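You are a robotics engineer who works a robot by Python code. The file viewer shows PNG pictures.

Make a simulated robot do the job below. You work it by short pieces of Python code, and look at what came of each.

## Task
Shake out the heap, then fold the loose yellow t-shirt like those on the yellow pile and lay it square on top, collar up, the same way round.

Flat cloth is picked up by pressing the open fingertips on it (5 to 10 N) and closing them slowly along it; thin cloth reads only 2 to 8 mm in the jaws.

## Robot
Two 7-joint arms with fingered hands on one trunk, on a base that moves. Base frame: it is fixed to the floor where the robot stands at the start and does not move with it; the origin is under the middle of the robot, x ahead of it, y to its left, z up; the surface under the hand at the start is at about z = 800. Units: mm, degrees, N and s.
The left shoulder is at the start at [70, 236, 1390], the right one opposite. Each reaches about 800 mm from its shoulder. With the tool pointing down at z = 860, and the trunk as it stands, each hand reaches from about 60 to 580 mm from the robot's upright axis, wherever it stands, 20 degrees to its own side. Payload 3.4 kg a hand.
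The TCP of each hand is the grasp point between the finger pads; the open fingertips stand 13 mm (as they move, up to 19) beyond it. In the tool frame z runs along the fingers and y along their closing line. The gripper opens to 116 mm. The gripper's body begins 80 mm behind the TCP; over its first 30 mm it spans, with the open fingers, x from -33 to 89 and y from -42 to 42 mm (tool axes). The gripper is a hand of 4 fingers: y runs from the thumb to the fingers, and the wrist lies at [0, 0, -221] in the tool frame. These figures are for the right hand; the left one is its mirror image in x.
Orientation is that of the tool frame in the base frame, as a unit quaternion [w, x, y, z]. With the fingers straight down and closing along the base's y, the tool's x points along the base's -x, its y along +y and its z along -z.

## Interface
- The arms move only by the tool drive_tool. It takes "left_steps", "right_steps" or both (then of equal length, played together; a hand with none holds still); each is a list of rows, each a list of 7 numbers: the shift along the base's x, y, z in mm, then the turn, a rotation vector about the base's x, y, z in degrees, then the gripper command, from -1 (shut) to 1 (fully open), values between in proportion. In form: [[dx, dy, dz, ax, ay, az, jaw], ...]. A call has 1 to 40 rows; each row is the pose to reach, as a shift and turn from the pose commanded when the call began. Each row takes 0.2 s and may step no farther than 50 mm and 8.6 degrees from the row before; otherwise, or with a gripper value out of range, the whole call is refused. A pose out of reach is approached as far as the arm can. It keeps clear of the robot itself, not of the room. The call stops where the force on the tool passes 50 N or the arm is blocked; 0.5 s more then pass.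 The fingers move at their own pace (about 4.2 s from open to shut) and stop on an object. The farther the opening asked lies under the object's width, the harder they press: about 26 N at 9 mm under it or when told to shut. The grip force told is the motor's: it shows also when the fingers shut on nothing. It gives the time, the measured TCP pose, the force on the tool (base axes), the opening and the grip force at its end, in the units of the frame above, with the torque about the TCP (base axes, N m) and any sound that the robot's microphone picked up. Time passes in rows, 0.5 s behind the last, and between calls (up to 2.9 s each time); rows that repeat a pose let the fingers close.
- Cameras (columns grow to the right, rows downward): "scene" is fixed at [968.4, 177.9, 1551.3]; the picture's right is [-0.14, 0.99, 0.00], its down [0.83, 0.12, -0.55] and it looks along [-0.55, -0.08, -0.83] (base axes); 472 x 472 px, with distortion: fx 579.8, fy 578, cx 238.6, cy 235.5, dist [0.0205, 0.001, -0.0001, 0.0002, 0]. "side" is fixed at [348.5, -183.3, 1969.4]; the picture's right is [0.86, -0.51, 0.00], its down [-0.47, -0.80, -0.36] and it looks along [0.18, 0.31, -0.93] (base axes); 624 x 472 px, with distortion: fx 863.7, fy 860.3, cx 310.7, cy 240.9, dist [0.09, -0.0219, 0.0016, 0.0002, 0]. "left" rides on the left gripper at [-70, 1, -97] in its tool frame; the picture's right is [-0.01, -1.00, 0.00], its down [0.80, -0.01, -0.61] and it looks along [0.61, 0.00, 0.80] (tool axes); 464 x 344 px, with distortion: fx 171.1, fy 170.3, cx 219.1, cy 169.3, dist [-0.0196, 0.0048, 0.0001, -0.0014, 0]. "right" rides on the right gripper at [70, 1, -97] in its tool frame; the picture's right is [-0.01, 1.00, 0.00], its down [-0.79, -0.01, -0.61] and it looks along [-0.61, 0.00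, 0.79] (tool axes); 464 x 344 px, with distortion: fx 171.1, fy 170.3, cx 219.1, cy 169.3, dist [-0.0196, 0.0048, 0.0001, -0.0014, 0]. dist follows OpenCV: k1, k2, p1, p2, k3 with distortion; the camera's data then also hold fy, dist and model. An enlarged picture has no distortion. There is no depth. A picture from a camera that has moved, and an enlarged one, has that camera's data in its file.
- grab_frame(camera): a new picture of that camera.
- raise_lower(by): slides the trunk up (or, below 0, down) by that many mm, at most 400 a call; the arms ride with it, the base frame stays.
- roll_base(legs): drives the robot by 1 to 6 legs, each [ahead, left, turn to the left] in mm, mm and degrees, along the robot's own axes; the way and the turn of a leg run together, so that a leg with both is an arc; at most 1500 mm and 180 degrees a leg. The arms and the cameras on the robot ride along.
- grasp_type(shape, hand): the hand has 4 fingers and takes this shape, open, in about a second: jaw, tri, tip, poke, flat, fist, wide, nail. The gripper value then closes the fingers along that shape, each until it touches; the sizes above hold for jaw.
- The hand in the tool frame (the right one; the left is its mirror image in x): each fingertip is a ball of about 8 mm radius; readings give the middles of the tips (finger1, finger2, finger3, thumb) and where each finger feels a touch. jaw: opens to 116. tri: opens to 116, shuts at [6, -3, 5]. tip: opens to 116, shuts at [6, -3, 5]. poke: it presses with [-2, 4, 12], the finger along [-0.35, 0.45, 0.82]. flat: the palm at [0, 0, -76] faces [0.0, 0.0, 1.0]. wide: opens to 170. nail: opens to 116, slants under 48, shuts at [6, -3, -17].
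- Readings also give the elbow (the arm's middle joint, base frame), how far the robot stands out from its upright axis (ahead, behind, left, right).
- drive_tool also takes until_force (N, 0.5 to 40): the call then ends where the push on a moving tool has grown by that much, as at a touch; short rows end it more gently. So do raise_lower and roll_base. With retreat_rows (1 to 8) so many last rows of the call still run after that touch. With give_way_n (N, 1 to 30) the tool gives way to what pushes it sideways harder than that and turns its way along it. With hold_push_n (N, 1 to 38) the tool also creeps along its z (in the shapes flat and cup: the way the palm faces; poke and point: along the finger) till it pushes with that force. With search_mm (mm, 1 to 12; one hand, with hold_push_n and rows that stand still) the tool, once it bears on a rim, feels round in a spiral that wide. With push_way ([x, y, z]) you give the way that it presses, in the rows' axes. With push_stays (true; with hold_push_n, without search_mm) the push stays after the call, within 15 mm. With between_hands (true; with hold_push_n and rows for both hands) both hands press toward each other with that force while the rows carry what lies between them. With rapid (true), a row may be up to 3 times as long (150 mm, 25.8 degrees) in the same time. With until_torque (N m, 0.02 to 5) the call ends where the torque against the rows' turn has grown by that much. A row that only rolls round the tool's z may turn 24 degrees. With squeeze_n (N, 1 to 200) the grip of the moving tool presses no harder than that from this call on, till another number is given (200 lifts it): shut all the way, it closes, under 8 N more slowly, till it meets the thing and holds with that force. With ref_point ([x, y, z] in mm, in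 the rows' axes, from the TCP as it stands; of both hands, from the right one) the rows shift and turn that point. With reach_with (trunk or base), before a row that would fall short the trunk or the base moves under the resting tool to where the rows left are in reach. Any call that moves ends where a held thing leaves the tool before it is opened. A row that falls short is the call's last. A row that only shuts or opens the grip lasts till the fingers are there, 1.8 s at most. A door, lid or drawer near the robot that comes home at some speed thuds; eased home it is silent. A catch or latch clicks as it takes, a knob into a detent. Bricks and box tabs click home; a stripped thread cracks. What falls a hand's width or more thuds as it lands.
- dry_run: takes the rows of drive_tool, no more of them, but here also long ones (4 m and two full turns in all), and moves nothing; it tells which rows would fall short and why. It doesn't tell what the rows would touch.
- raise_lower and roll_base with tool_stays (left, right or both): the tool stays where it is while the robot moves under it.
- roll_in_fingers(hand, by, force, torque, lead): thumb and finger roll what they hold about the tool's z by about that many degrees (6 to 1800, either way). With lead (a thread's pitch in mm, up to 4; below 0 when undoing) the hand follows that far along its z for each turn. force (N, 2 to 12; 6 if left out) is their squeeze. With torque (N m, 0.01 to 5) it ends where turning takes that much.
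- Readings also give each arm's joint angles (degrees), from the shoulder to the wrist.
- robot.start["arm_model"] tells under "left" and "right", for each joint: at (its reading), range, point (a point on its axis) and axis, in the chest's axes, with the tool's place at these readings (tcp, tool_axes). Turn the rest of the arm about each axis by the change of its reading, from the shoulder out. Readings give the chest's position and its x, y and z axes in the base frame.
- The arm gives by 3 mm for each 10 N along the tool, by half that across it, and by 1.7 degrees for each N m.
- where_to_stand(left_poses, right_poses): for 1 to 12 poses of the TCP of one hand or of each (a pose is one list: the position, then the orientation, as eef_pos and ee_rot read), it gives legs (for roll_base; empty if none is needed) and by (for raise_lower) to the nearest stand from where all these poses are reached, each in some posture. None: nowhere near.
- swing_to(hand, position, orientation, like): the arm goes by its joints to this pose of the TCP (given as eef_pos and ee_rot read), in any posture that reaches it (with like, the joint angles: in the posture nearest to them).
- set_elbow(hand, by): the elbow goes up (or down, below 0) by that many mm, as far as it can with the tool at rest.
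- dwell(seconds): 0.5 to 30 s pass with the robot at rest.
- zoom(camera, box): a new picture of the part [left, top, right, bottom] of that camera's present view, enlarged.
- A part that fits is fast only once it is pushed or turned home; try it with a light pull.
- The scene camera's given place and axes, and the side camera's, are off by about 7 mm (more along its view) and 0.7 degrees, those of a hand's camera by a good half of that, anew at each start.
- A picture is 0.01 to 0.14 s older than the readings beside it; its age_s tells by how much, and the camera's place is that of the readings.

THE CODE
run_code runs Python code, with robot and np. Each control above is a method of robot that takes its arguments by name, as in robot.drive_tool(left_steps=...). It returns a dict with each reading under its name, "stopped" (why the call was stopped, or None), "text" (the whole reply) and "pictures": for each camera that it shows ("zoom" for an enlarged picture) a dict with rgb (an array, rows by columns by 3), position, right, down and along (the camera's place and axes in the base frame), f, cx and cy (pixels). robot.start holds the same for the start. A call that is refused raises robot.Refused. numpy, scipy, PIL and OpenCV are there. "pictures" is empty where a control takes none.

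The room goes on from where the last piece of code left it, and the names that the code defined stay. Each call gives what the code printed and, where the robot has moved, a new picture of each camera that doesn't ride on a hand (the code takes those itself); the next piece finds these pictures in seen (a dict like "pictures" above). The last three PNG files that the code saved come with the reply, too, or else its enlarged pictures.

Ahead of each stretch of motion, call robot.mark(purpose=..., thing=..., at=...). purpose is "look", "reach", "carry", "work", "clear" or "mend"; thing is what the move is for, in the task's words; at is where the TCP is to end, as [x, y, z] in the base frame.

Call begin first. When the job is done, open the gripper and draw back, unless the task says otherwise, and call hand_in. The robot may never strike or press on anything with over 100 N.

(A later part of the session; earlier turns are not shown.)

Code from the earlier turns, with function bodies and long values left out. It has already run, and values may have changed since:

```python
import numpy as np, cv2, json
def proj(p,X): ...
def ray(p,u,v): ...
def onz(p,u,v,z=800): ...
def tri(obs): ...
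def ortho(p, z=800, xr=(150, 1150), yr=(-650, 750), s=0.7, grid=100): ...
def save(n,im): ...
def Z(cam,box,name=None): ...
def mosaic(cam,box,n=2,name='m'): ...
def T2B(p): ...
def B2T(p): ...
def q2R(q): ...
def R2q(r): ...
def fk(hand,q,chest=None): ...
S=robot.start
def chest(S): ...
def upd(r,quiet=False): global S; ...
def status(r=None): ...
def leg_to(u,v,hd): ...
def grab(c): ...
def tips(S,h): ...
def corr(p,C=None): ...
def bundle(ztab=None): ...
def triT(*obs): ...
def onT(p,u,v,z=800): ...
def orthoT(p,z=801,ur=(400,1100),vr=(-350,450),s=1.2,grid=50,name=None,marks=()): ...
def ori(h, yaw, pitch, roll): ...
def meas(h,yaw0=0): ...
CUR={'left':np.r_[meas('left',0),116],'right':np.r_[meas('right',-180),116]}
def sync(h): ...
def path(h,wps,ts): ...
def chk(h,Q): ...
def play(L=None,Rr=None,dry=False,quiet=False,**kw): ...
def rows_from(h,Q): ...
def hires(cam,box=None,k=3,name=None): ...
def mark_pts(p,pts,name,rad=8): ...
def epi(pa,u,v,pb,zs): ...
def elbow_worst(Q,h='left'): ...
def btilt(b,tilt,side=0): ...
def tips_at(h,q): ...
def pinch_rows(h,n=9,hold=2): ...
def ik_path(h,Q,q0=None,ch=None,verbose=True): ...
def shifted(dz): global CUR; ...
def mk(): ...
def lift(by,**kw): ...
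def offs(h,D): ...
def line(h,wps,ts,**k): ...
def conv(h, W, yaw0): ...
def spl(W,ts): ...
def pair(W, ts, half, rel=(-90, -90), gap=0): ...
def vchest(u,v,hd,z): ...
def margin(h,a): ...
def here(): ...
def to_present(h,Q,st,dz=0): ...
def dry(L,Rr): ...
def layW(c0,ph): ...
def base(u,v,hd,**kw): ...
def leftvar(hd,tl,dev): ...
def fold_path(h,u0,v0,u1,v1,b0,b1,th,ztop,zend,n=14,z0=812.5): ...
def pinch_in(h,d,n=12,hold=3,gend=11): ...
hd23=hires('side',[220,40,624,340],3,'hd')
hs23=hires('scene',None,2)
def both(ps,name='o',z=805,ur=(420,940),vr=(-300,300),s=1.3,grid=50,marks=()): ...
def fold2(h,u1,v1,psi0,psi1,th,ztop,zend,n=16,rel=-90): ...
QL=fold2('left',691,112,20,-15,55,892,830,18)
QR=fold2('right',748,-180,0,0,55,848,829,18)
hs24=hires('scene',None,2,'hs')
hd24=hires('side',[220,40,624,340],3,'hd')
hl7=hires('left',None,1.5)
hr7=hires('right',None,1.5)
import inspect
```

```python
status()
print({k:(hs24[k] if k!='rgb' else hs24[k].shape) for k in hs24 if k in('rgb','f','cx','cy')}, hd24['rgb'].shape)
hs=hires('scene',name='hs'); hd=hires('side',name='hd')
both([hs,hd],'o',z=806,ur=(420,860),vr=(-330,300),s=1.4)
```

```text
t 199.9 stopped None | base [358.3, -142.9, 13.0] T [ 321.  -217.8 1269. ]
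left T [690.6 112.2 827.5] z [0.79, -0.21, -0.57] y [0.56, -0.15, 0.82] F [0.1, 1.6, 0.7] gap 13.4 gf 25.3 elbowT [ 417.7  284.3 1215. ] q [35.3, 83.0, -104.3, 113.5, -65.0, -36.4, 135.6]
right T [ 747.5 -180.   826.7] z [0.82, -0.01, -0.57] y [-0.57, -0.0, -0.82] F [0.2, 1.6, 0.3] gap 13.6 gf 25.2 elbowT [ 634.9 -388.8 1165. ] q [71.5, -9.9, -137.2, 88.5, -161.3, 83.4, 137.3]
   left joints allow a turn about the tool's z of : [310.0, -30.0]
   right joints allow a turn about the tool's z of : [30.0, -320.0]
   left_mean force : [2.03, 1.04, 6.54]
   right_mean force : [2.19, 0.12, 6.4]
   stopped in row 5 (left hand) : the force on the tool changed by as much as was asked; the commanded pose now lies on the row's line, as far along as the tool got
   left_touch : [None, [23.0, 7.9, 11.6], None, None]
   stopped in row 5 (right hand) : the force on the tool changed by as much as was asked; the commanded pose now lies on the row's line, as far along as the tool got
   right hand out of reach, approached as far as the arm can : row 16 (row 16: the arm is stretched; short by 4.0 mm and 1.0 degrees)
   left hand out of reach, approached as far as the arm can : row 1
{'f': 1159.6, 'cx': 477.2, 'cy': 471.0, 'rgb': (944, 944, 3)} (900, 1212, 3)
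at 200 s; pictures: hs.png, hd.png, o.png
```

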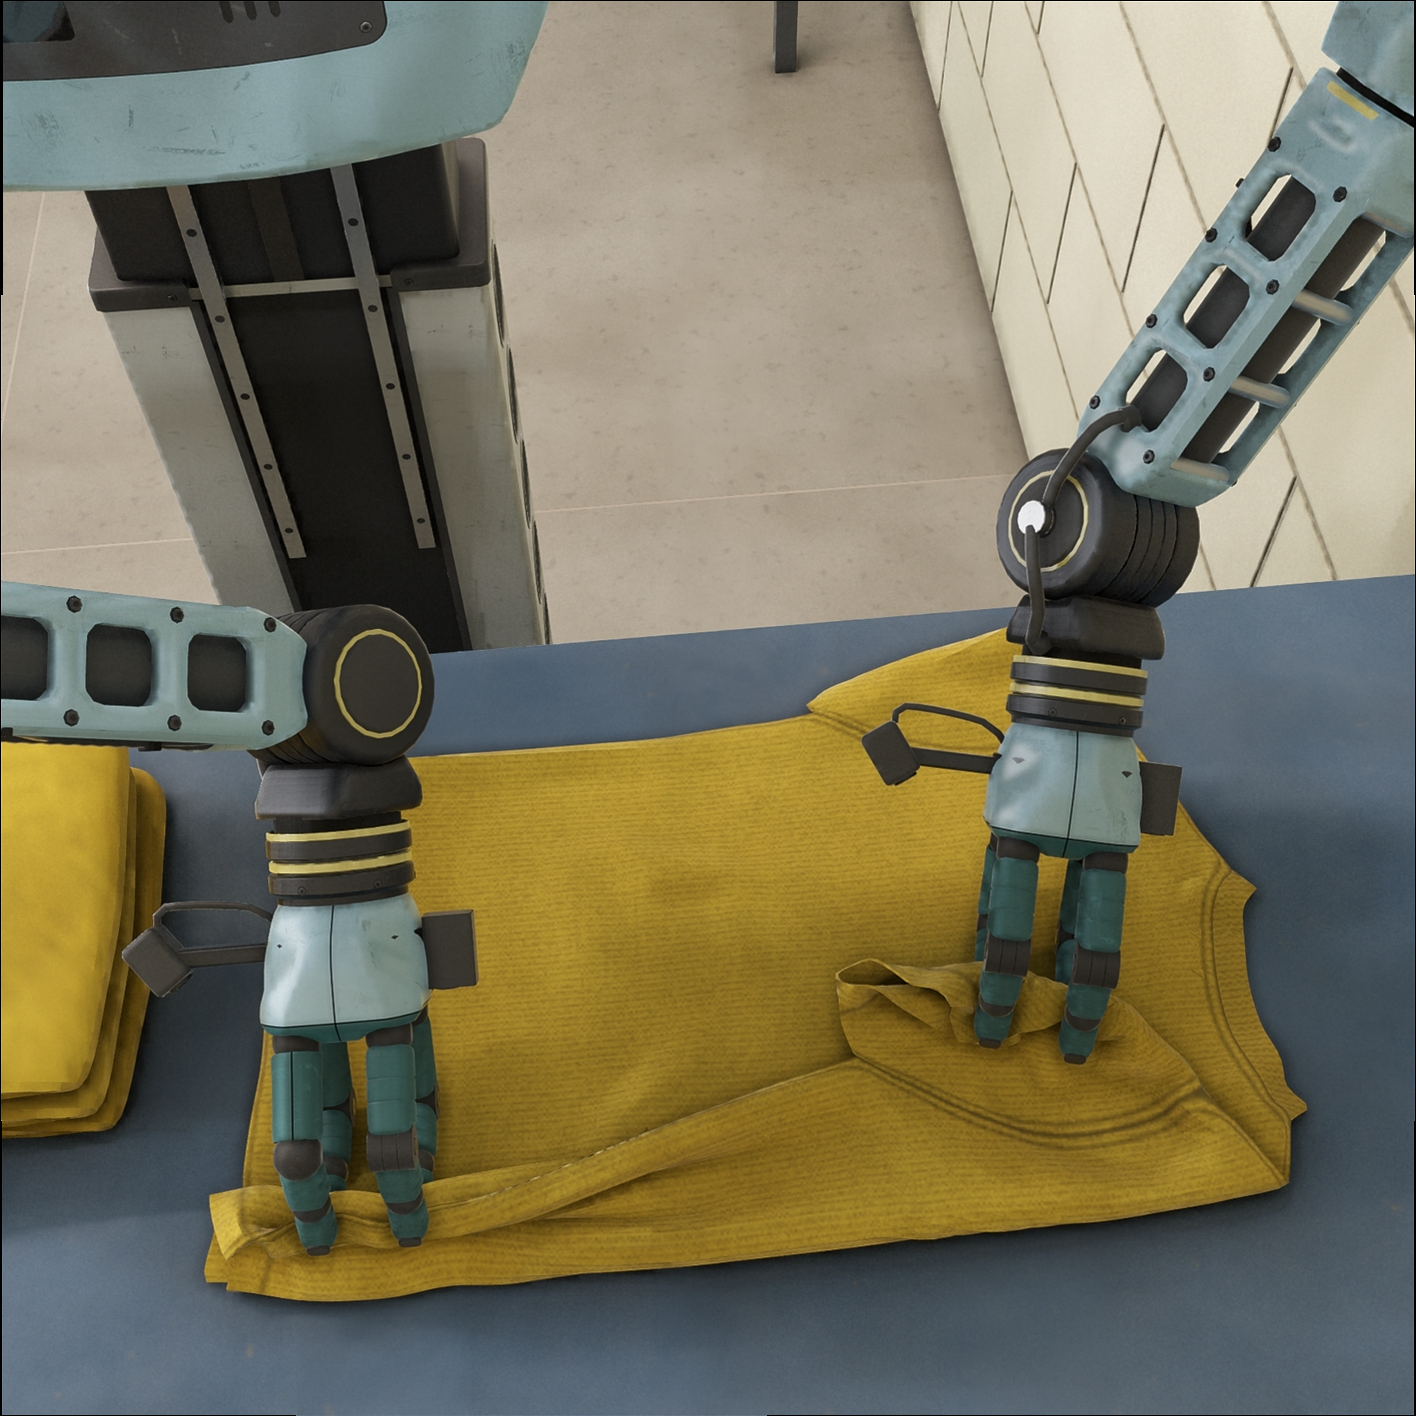

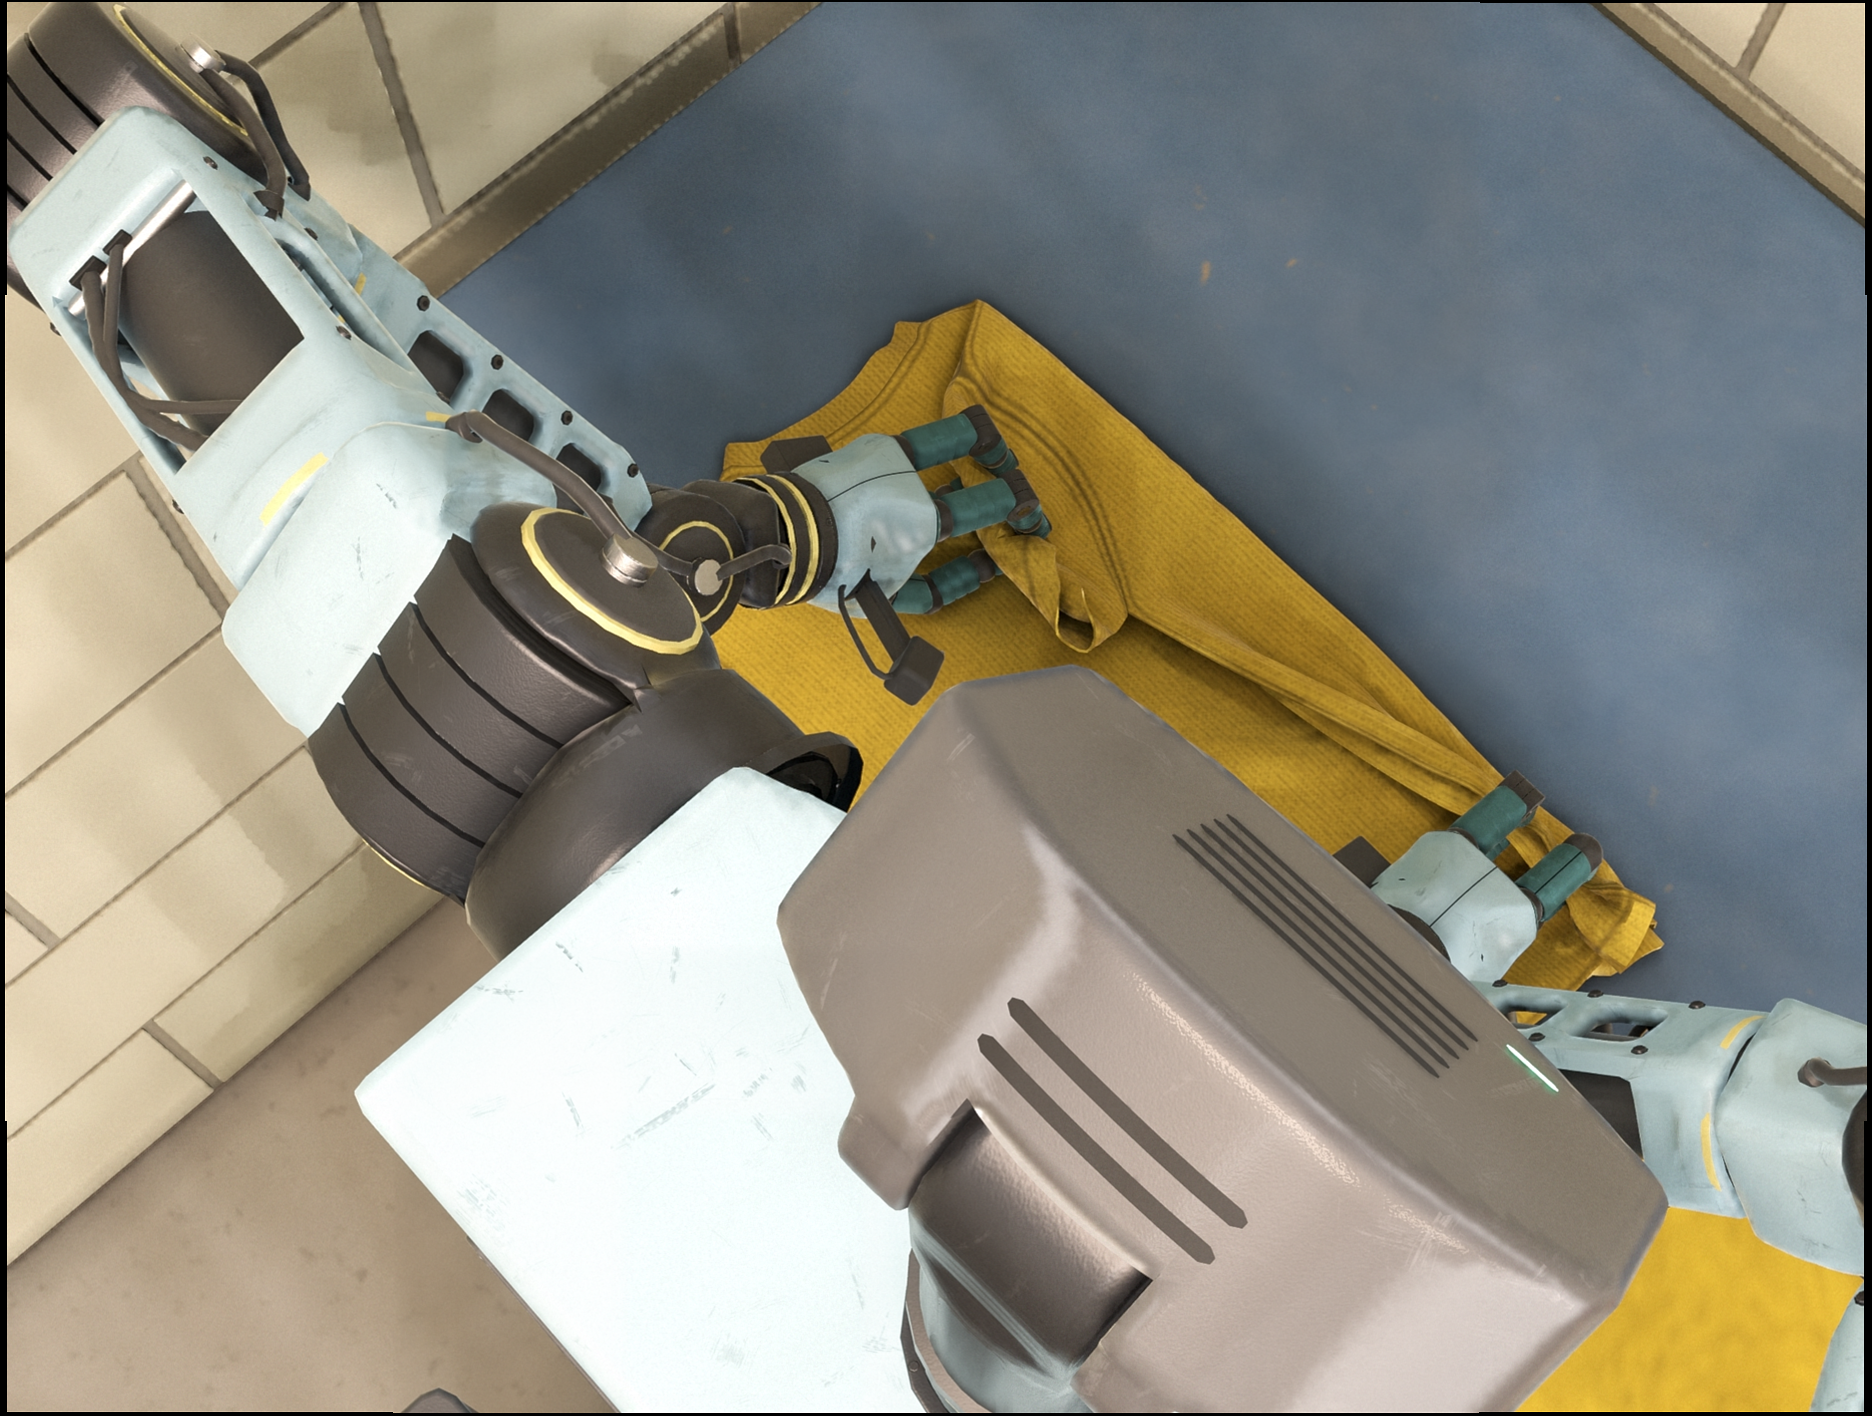

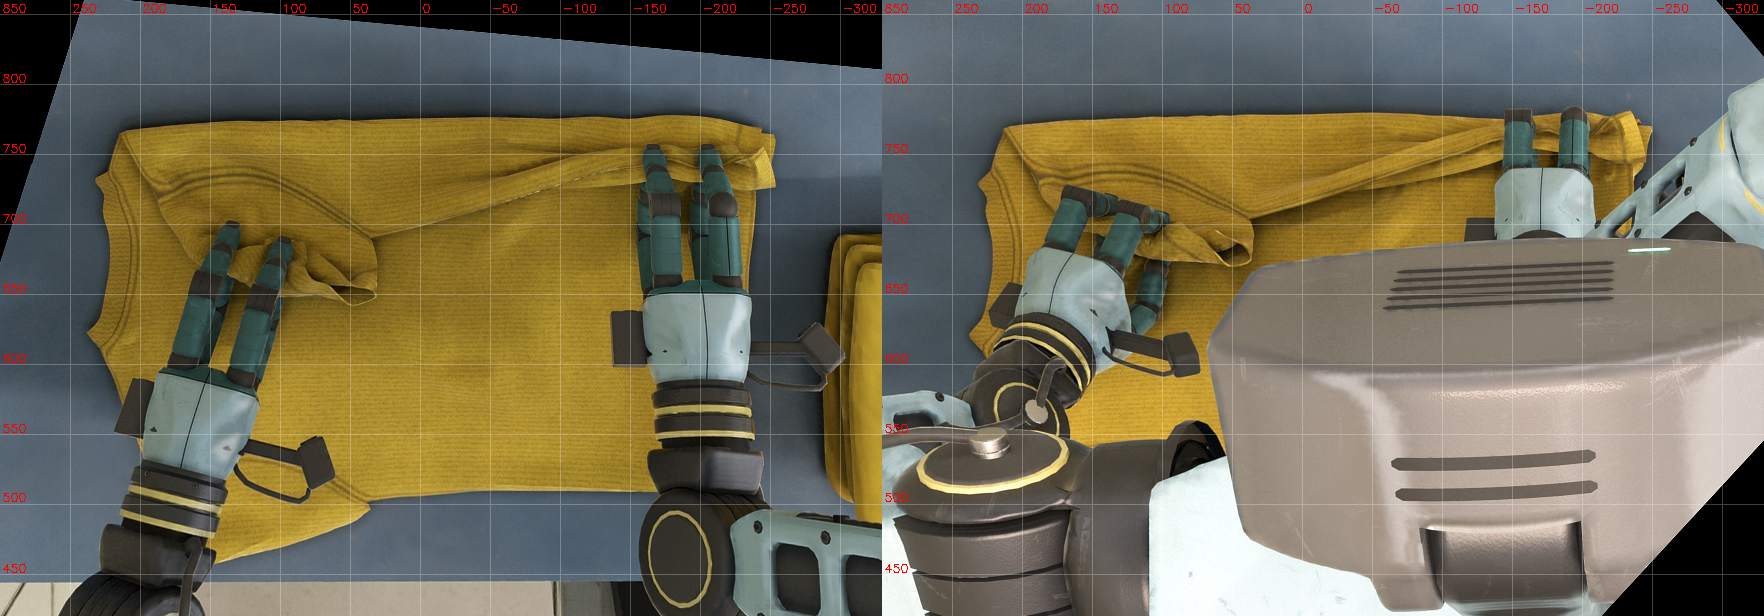

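```python
a=hires('left',k=2); b=hires('right',k=2)
save('hands',np.hstack([a['rgb'],b['rgb']]))
QL=conv('left',spl([[691,112,830,-15,55,-90,13],[686,113,838,-15,52,-90,30],[660,120,856,-15,42,-90,40],[620,125,890,-15,22,-90,50]],[4,8,13]),CUR['left'][3])
QR=conv('right',spl([[748,-180,829,0,55,-90,13],[744,-180,837,0,52,-90,30],[718,-180,855,0,42,-90,40],[676,-182,888,0,22,-90,50]],[4,8,13]),CUR['right'][3])
print(QL[0],CUR['left'],chk('left',QL),chk('right',QR)); print(dry(QL,QR)); print(elbow_worst(QL)); ik_path('left',QL); ik_path('right',QR);
for h,Q in(('left',QL),('right',QR)):
    for q in Q[[0,2,4,6,8,12]]: print(h,np.round(tips_at(h,q)[[0,2]]).tolist())
```

```text
[ 690.6  112.1  830.7 -114.9   52.1  -20.1   15.1] [ 691.   112.   830.  -115.    52.3  -20.3    0. ] (np.float64(13.8), np.float64(5.2)) (np.float64(14.0), np.float64(5.2))
every row is in reach
worst elbow v 292, max reach 365, min 265, wrist v 159
left end q [ 27.1 104.2 -77.1 137.3  35.9 -31.7  49.4] elbow [ 373.8  289.5 1307.1] max elbow v 292 min elbow z 1217 err 0.4
right end q [  77.1    7.2 -112.7  108.6 -132.1   79.5  112.8] elbow [ 652.9 -462.2 1197.4] max elbow v -390 min elbow z 1168 err 0.5
left [[707.0, 127.0, 841.0], [680.0, 95.0, 816.0]]
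left [[708.0, 127.0, 849.0], [674.0, 97.0, 816.0]]
left [[705.0, 128.0, 858.0], [665.0, 99.0, 820.0]]
left [[694.0, 131.0, 867.0], [647.0, 104.0, 829.0]]
left [[681.0, 133.0, 878.0], [626.0, 108.0, 842.0]]
left [[656.0, 135.0, 899.0], [587.0, 114.0, 874.0]]
right [[742.0, -199.0, 815.0], [760.0, -161.0, 840.0]]
right [[736.0, -199.0, 815.0], [761.0, -161.0, 848.0]]
right [[728.0, -199.0, 819.0], [759.0, -161.0, 857.0]]
right [[710.0, -199.0, 828.0], [748.0, -161.0, 866.0]]
right [[688.0, -199.0, 841.0], [734.0, -161.0, 877.0]]
right [[647.0, -201.0, 872.0], [708.0, -163.0, 897.0]]
at 200 s; pictures: scene, side, hands.png
```

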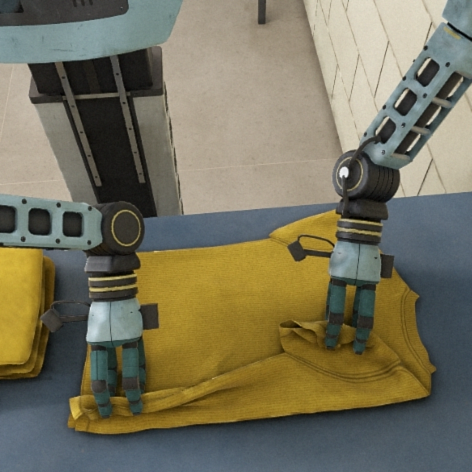

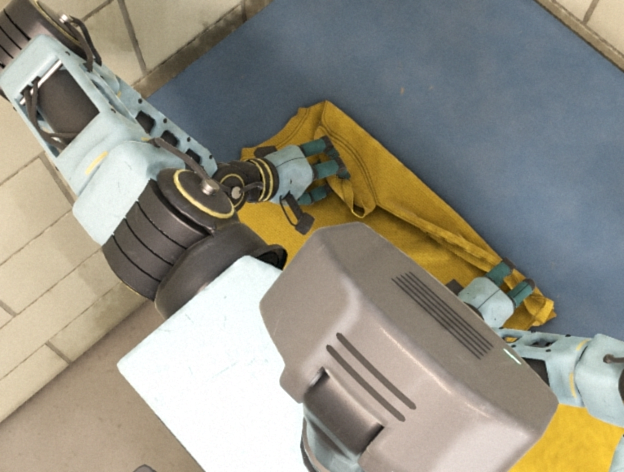

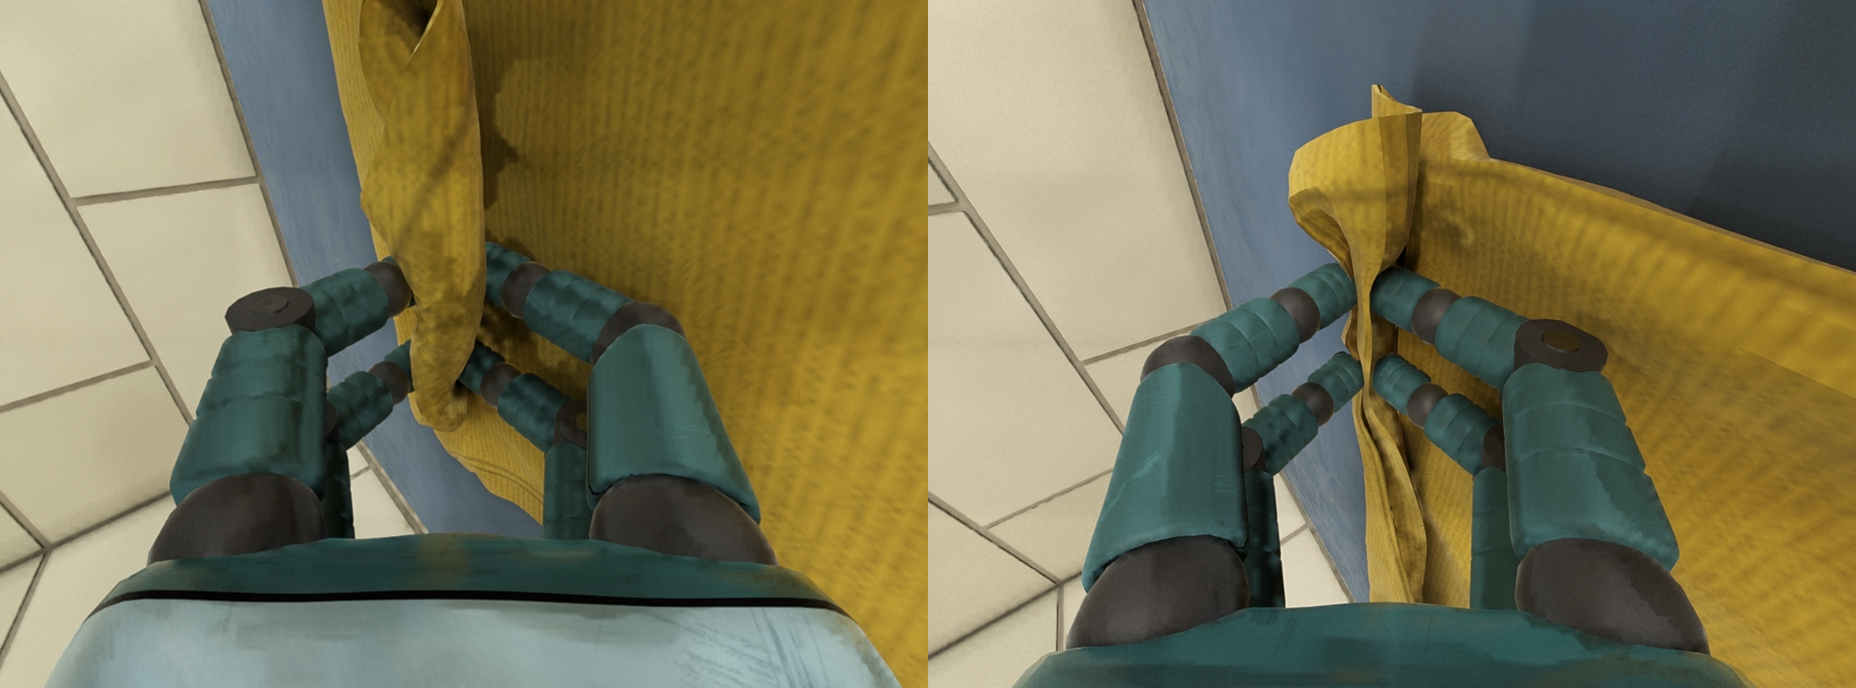

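```python
QL=conv('left',spl([[691,112,830,-15,55,-90,13],[686,113,837,-15,52,-90,30],[656,120,853,-15,40,-90,42]],[5,11]),CUR['left'][3])
QR=conv('right',spl([[748,-180,829,0,55,-90,13],[742,-180,836,0,52,-90,30],[710,-180,852,0,40,-90,42]],[5,11]),CUR['right'][3])
robot.mark(purpose='clear',thing='yellow t-shirt, far flap',at=T2B(QL[-1,:3]).tolist())
r=play(QL,QR)
hs=hires('scene',k=2,name='hs'); hd=hires('side',k=3)
both([hs,hd],'o',z=806,ur=(420,860),vr=(-330,300),s=1.4)
a=hires('left',k=2); b=hires('right',k=2)
save('hands',np.hstack([a['rgb'],b['rgb']]))
```

```text
t 202.5 stopped None | base [358.3, -142.9, 13.0] T [ 320.8 -217.9 1268.5]
left T [655.9 119.9 850.7] z [0.63, -0.17, -0.76] y [0.74, -0.19, 0.65] F [0.4, 1.3, 0.3] gap 41.5 gf 0.2 elbowT [ 387.5  291.3 1261. ] q [37.8, 94.7, -100.2, 126.7, -28.6, -25.0, 102.1]
right T [ 709.8 -180.2  849.9] z [0.65, -0.01, -0.76] y [-0.76, -0.0, -0.65] F [0.1, 1.3, 0.2] gap 40.5 gf 0.1 elbowT [ 650.8 -413.  1197. ] q [78.5, -4.2, -128.9, 101.3, -148.0, 79.6, 130.5]
   left joints allow a turn about the tool's z of : [280.0, -70.0]
   right joints allow a turn about the tool's z of : [60.0, -320.0]
["left joints allow a turn about the tool's z of: [280.0, -70.0]", "right joints allow a turn about the tool's z of: [60.0, -320.0]"]
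at 202 s; pictures: scene, side, hs.png, o.png, hands.png
```

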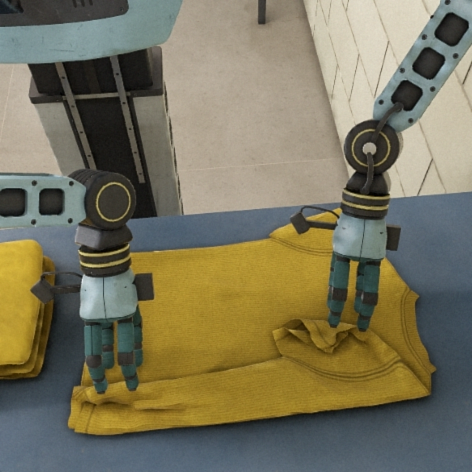

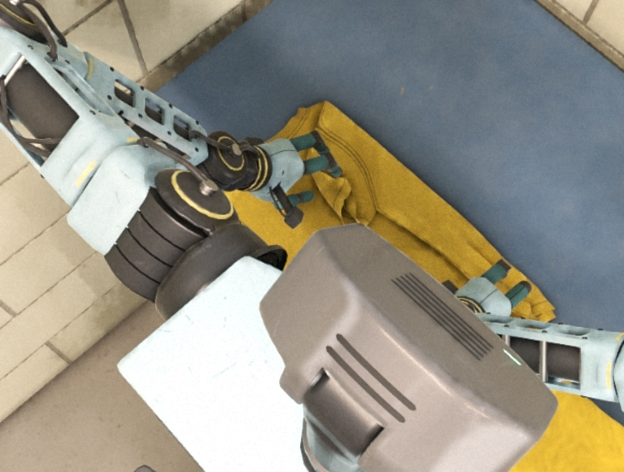

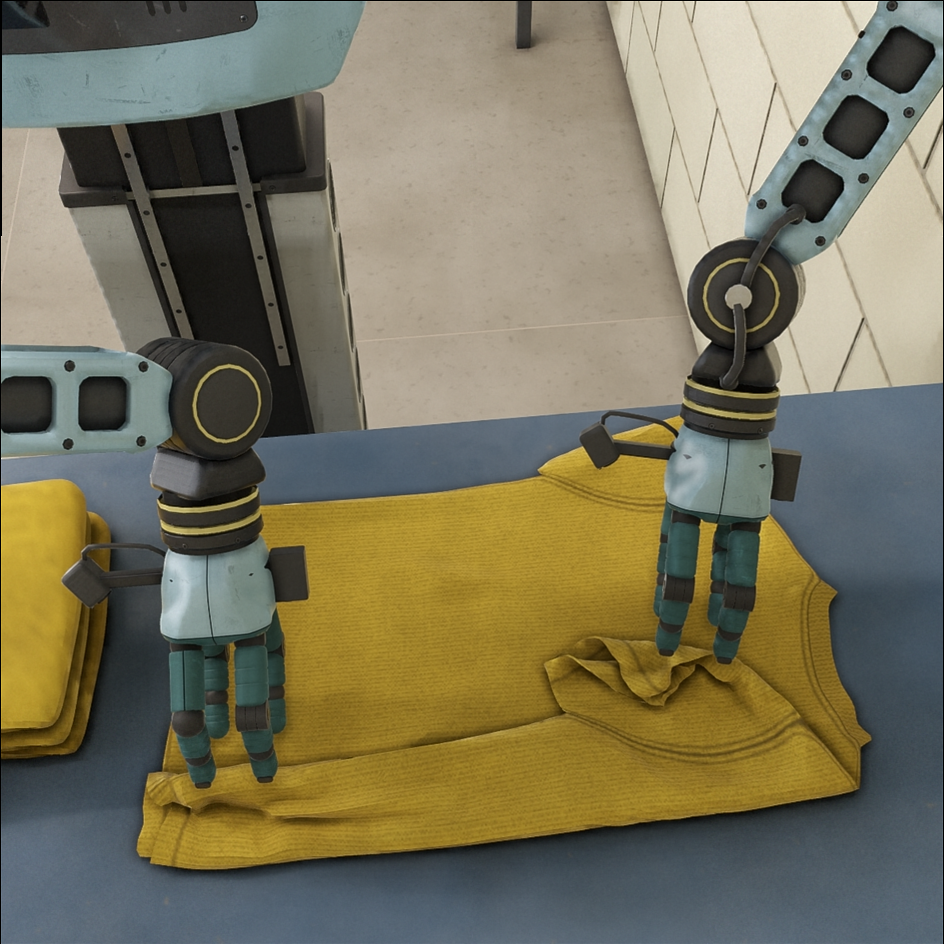

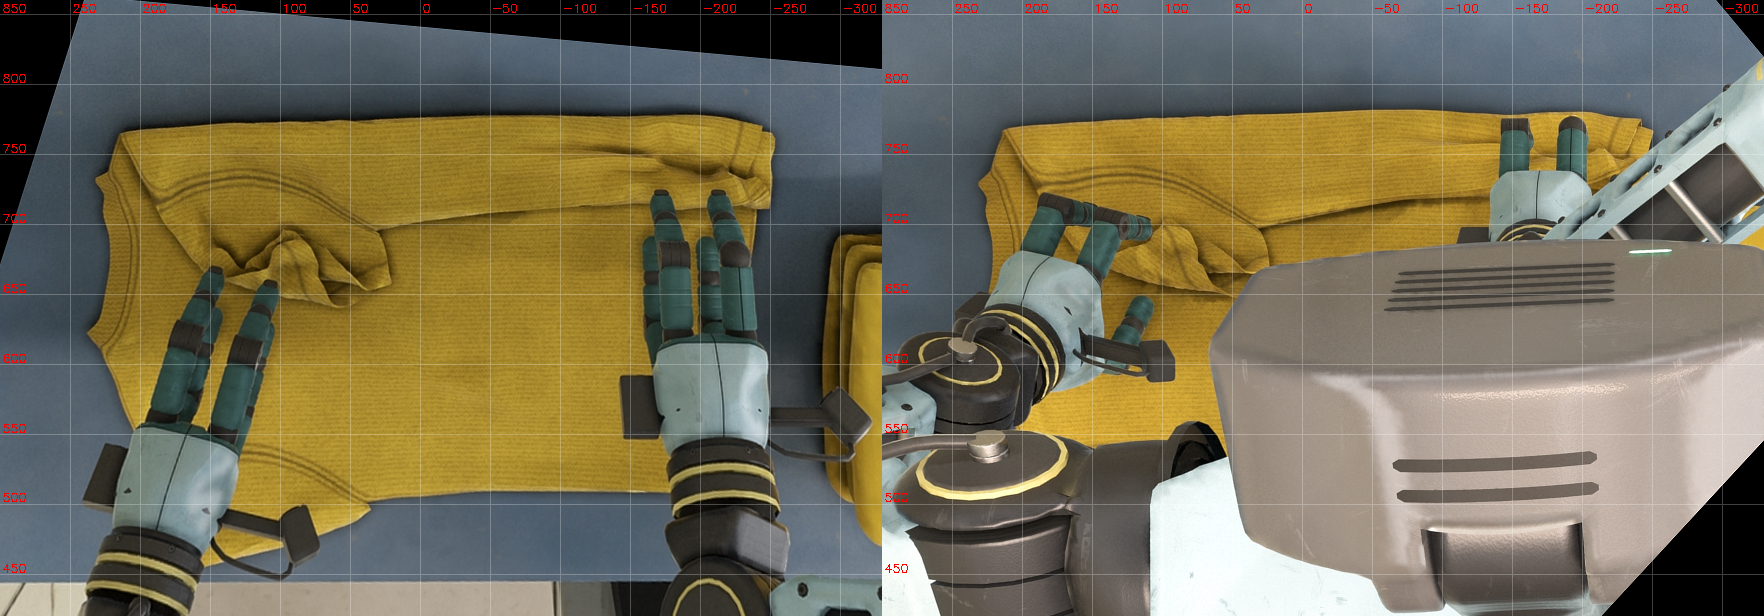

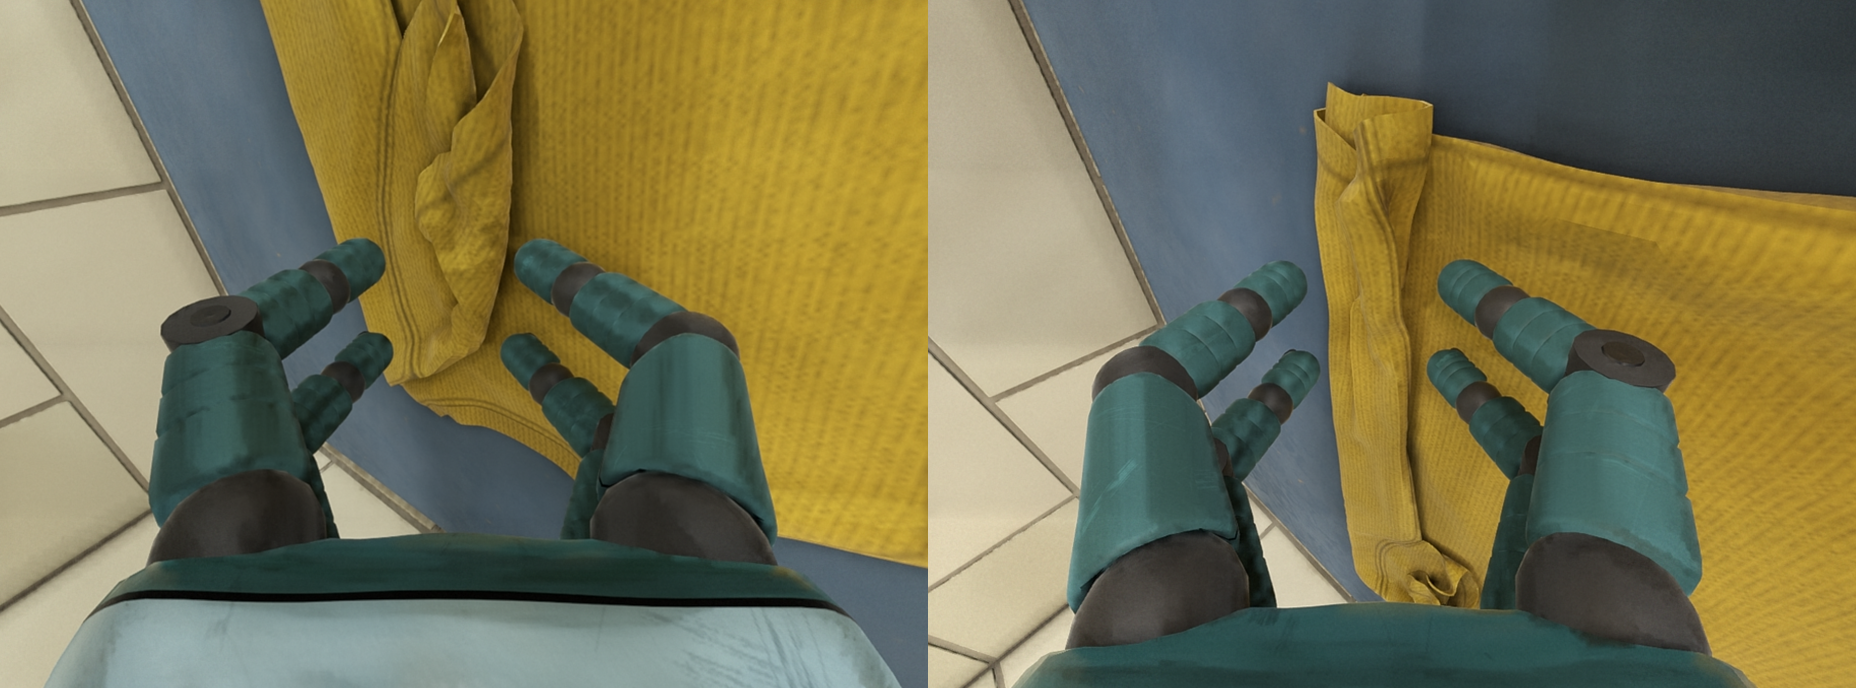

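```python
z1=hires('scene',box=[250,290,450,410],k=6,name='z1')
z2=hires('scene',box=[50,350,210,450],k=6,name='z2')
z3=hires('side',box=[270,90,420,240],k=6,name='z3')
```

```text
at 202 s; pictures: z1.png, z2.png, z3.png
```

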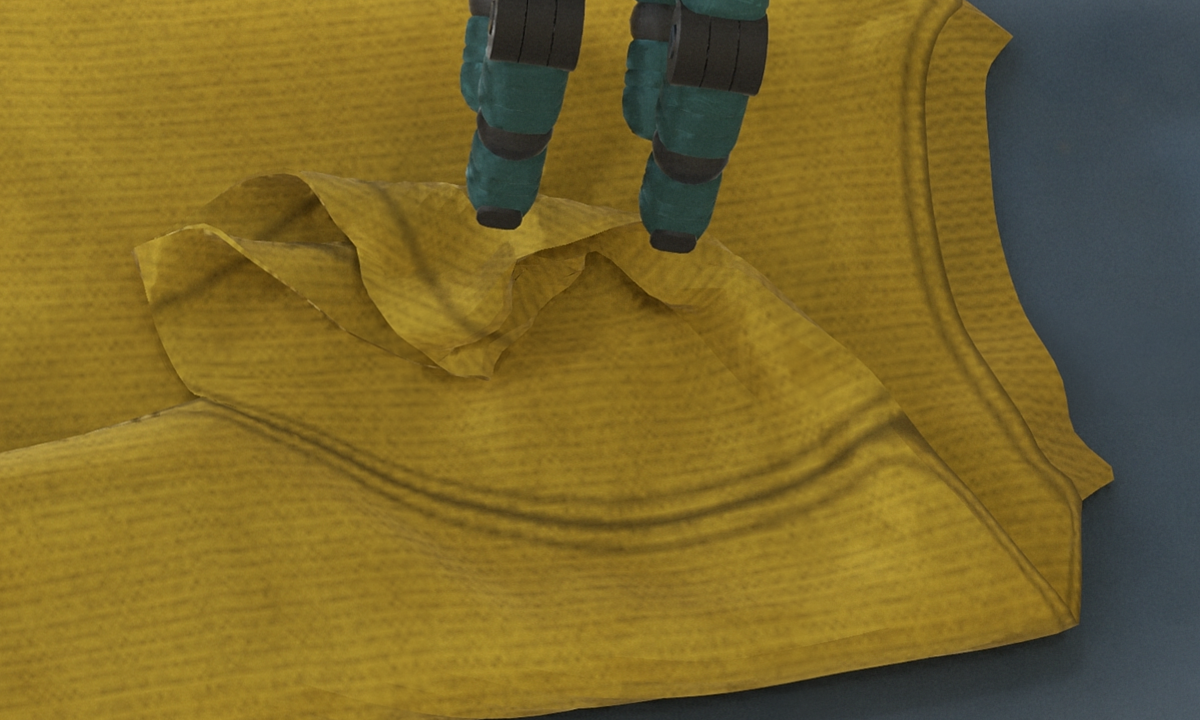

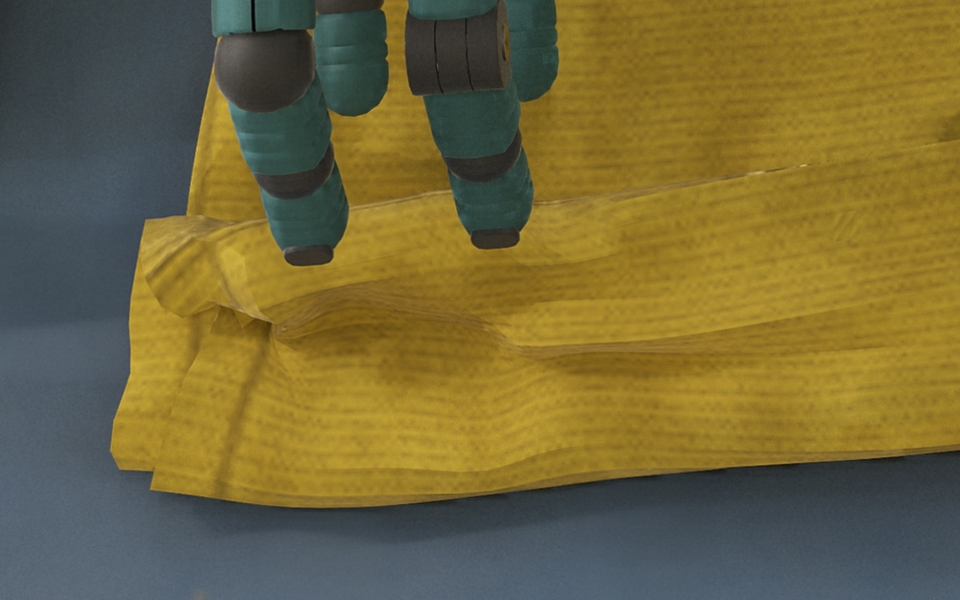

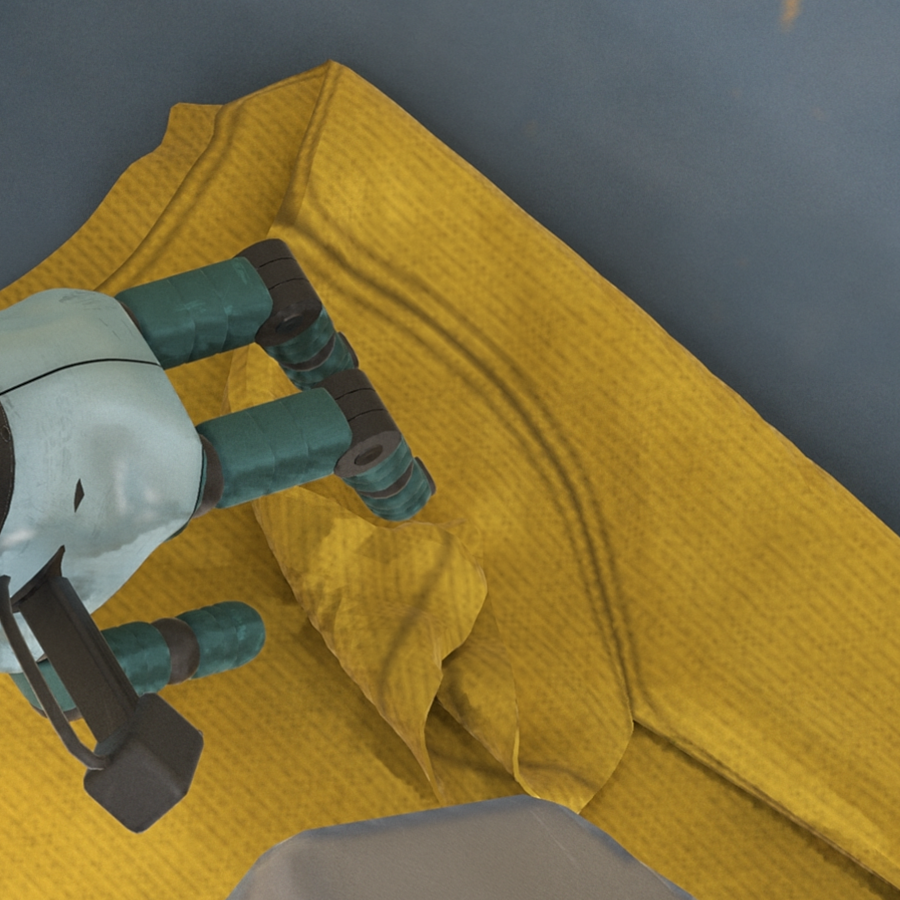

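```python
print('armpit',triT((z1,197,397),(z3,634,720)))
print('shoulder seam',triT((z1,900,412),(z3,280,222)))
print('shoulder fold corner',triT((z1,1078,624),(z3,333,60)))
print('collar tip',triT((z1,1112,475),(z3,173,104)))
for c in [(485,575),(460,522),(440,665),(470,545)]:
    print('tip',c,triT((z1,485,378),(z3,*c)))
for c in [(437,790),(425,740),(440,665)]: print('cuff',c,triT((z1,290,175),(z3,*c)),triT((z1,358,262),(z3,*c)))
print('under',triT((z1,137,245),(z3,580,812)),triT((z1,205,228),(z3,517,775)))
a=hires('left',box=[160,0,300,220],k=5); b=hires('right',box=[160,20,300,310],k=4)
save('a',a['rgb']); save('b',b['rgb'])
```

```text
armpit (array([696.2,  31.1, 808.2]), array([0.1, 0.1]))
shoulder seam (array([719.9, 182.8, 822.7]), array([0.5, 0.5]))
shoulder fold corner (array([766.1, 213. , 809.5]), array([1., 1.]))
collar tip (array([730.9, 233.7, 801. ]), array([0.1, 0.1]))
tip (485, 575) (array([697.4,  91. , 803.7]), array([6.5, 6.5]))
tip (460, 522) (array([699.7,  95.8, 813.3]), array([0.1, 0.1]))
tip (440, 665) (array([684.2,  94.5, 768.1]), array([9.7, 9.7]))
tip (470, 545) (array([698.6,  93.8, 808.9]), array([2.7, 2.7]))
cuff (437, 790) (array([646.9,  54.3, 812.4]), array([5.3, 5.3])) (array([656.7,  67.5, 779.3]), array([9.7, 9.7]))
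cuff (425, 740) (array([650.8,  57.6, 823.3]), array([0.4, 0.4])) (array([660.5,  70.8, 790.7]), array([4.5, 4.5]))
cuff (440, 665) (array([660. ,  58.6, 845.6]), array([3.9, 3.9])) (array([669.7,  71.5, 814.4]), array([0.1, 0.1]))
under (array([665. ,  19.9, 823.4]), array([0.9, 0.9])) (array([661.2,  36.7, 821.5]), array([0.3, 0.3]))
at 202 s; pictures: a.png, b.png
```

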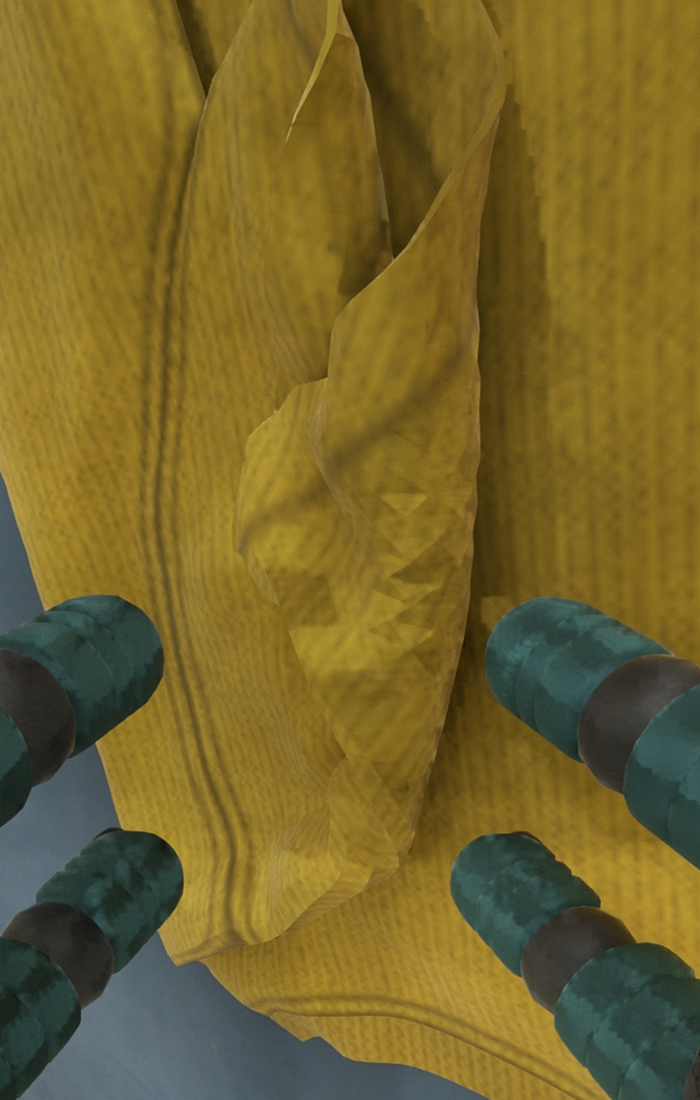

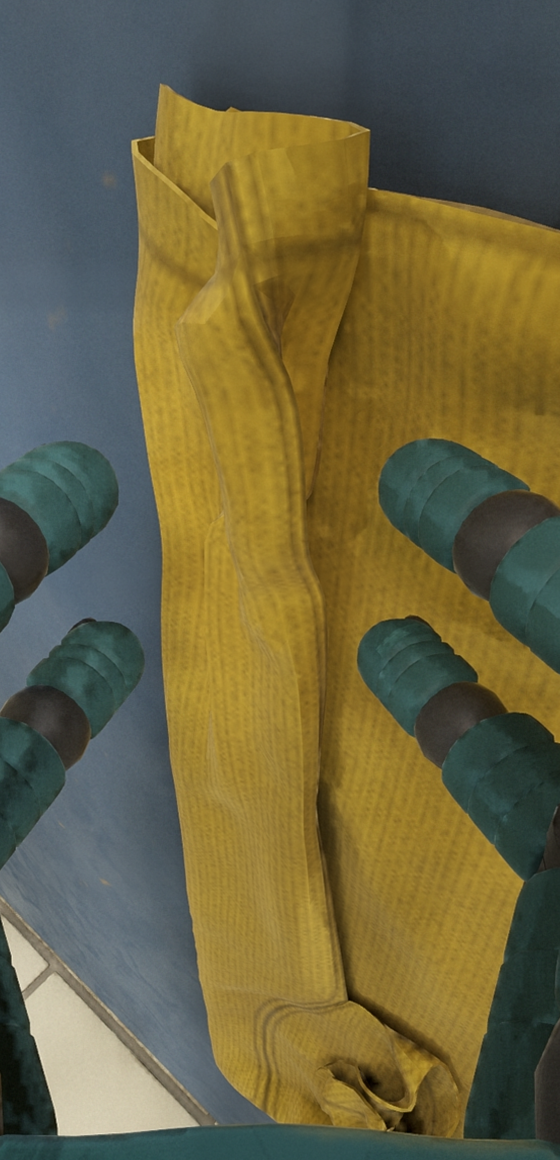

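```python
print('seam corner',triT((z2,143,263),(b,213,182)))
print('apex',triT((z2,145,220),(b,368,128)))
print('ridge',triT((z2,280,335),(b,178,322)))
print('fold corner a',triT((z2,152,489),(b,133,141)))
print('fold corner b',triT((z2,118,468),(b,162,86)))
print('hem under',triT((z2,189,214),(b,372,188)))
print('sleeve tip',triT((z1,485,378),(a,238,548)), 'armpit',triT((z1,197,397),(a,207,95)))
print('sl', triT((z1,358,262),(a,328,378)), triT((z1,290,175),(a,498,120)))
for p in [(520,348),(700,350),(900,345),(590,200),(800,167)]: print(p,onT(z2,*p,812))
```

```text
seam corner (array([ 730.8, -238.5,  834.3]), array([2.6, 2.6]))
apex (array([ 715. , -244.3,  816.5]), array([1.9, 1.9]))
ridge (array([ 746.7, -212.3,  827.1]), array([1., 1.]))
fold corner a (array([ 772. , -240.4,  811.9]), array([1.7, 1.7]))
fold corner b (array([ 766. , -249. ,  808.5]), array([1.4, 1.4]))
hem under (array([ 714.1, -235.8,  814.9]), array([1.3, 1.3]))
sleeve tip (array([700.8,  93.4, 815.7]), array([1.7, 1.7])) armpit (array([695.7,  30.2, 808. ]), array([1., 1.]))
sl (array([671.6,  69.7, 819.2]), array([1.1, 1.1])) (array([645.8,  53.2, 817. ]), array([6., 6.]))
(520, 348) [ 749.7 -165.3  812. ]
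(700, 350) [ 753.7 -126.8  812. ]
(900, 345) [756.6 -84.1 812. ]
(590, 200) [ 718.4 -150.2  812. ]
(800, 167) [ 715.3 -104.   812. ]
at 202 s; pictures: none, as the robot has not moved
```

```python
WL=[[656,120,853,-15,40,-90,42],[681,119,858,-13,2,-90,50],[688,118,833,-12.5,-15,-90,50],[596,138.5,831.5,-12.5,-15,-90,50],[560,136,856,-15,-15,-90,52]]
WR=[[710,-180,852,0,40,-90,42],[729,-205,856,0,5,-90,50],[733,-211,833.5,0,-8,-90,50],[655,-211,829.5,0,-8,-90,50],[610,-200,858,0,-6,-90,52]]
ts=[7,13,25,30]
QL=conv('left',spl(WL,ts),CUR['left'][3]); QR=conv('right',spl(WR,ts),CUR['right'][3])
print(chk('left',QL),chk('right',QR)); print(dry(QL,QR)); print(elbow_worst(QL)); ik_path('left',QL); ik_path('right',QR);
for h,Q in(('left',QL),('right',QR)):
    for i in [2,4,6,8,10,12,14,18,24,27,29]: print(h,i,np.round(tips_at(h,Q[i])-[0,0,2.3]).astype(int).tolist())
```

```text
(np.float64(11.5), np.float64(7.3)) (np.float64(14.6), np.float64(6.7))
every row is in reach
worst elbow v 292, max reach 430, min 308, wrist v 155
left end q [ 42.2  85.9 -83.  124.6  69.5 -72.7  28. ] elbow [ 421.   288.2 1234.9] max elbow v 292 min elbow z 1174 err 0.4
right end q [  80.5    9.3 -116.5  103.8 -100.6   64.6   97.7] elbow [ 655.6 -473.3 1211.4] max elbow v -418 min elbow z 1192 err 0.5
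left 2 [[697, 131, 863], [688, 94, 863], [635, 108, 835], [645, 144, 835]]
left 4 [[710, 130, 858], [701, 93, 858], [640, 108, 843], [649, 145, 843]]
left 6 [[718, 130, 853], [709, 93, 853], [645, 108, 851], [653, 145, 851]]
left 8 [[720, 130, 842], [712, 93, 842], [648, 107, 849], [656, 144, 849]]
left 10 [[722, 130, 827], [713, 93, 827], [651, 107, 841], [659, 144, 841]]
left 12 [[722, 130, 818], [714, 93, 818], [652, 107, 835], [660, 144, 835]]
left 14 [[717, 131, 818], [709, 94, 818], [647, 108, 835], [655, 145, 835]]
left 18 [[687, 140, 817], [679, 103, 817], [617, 117, 834], [625, 154, 834]]
left 24 [[630, 150, 817], [622, 113, 817], [560, 127, 834], [568, 164, 834]]
left 27 [[604, 148, 833], [595, 111, 833], [532, 127, 850], [541, 163, 850]]
left 29 [[596, 146, 841], [586, 109, 841], [522, 126, 859], [532, 163, 859]]
right 2 [[692, -208, 833], [692, -170, 833], [745, -170, 862], [745, -208, 862]]
right 4 [[694, -217, 841], [694, -179, 841], [756, -179, 857], [756, -217, 857]]
right 6 [[696, -224, 847], [696, -186, 847], [762, -186, 853], [762, -224, 853]]
right 8 [[698, -227, 845], [698, -189, 845], [764, -189, 844], [764, -227, 844]]
right 10 [[699, -229, 837], [699, -191, 837], [765, -191, 830], [765, -229, 830]]
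right 12 [[700, -230, 832], [700, -192, 832], [765, -192, 823], [765, -230, 823]]
right 14 [[696, -230, 831], [696, -192, 831], [761, -192, 821], [761, -230, 821]]
right 18 [[672, -230, 829], [672, -192, 829], [738, -192, 820], [738, -230, 820]]
right 24 [[622, -230, 828], [622, -192, 828], [687, -192, 819], [687, -230, 819]]
right 27 [[588, -223, 846], [588, -185, 846], [655, -185, 838], [655, -223, 838]]
right 29 [[576, -219, 855], [576, -181, 855], [643, -181, 848], [643, -219, 848]]
at 202 s; pictures: scene, side
```

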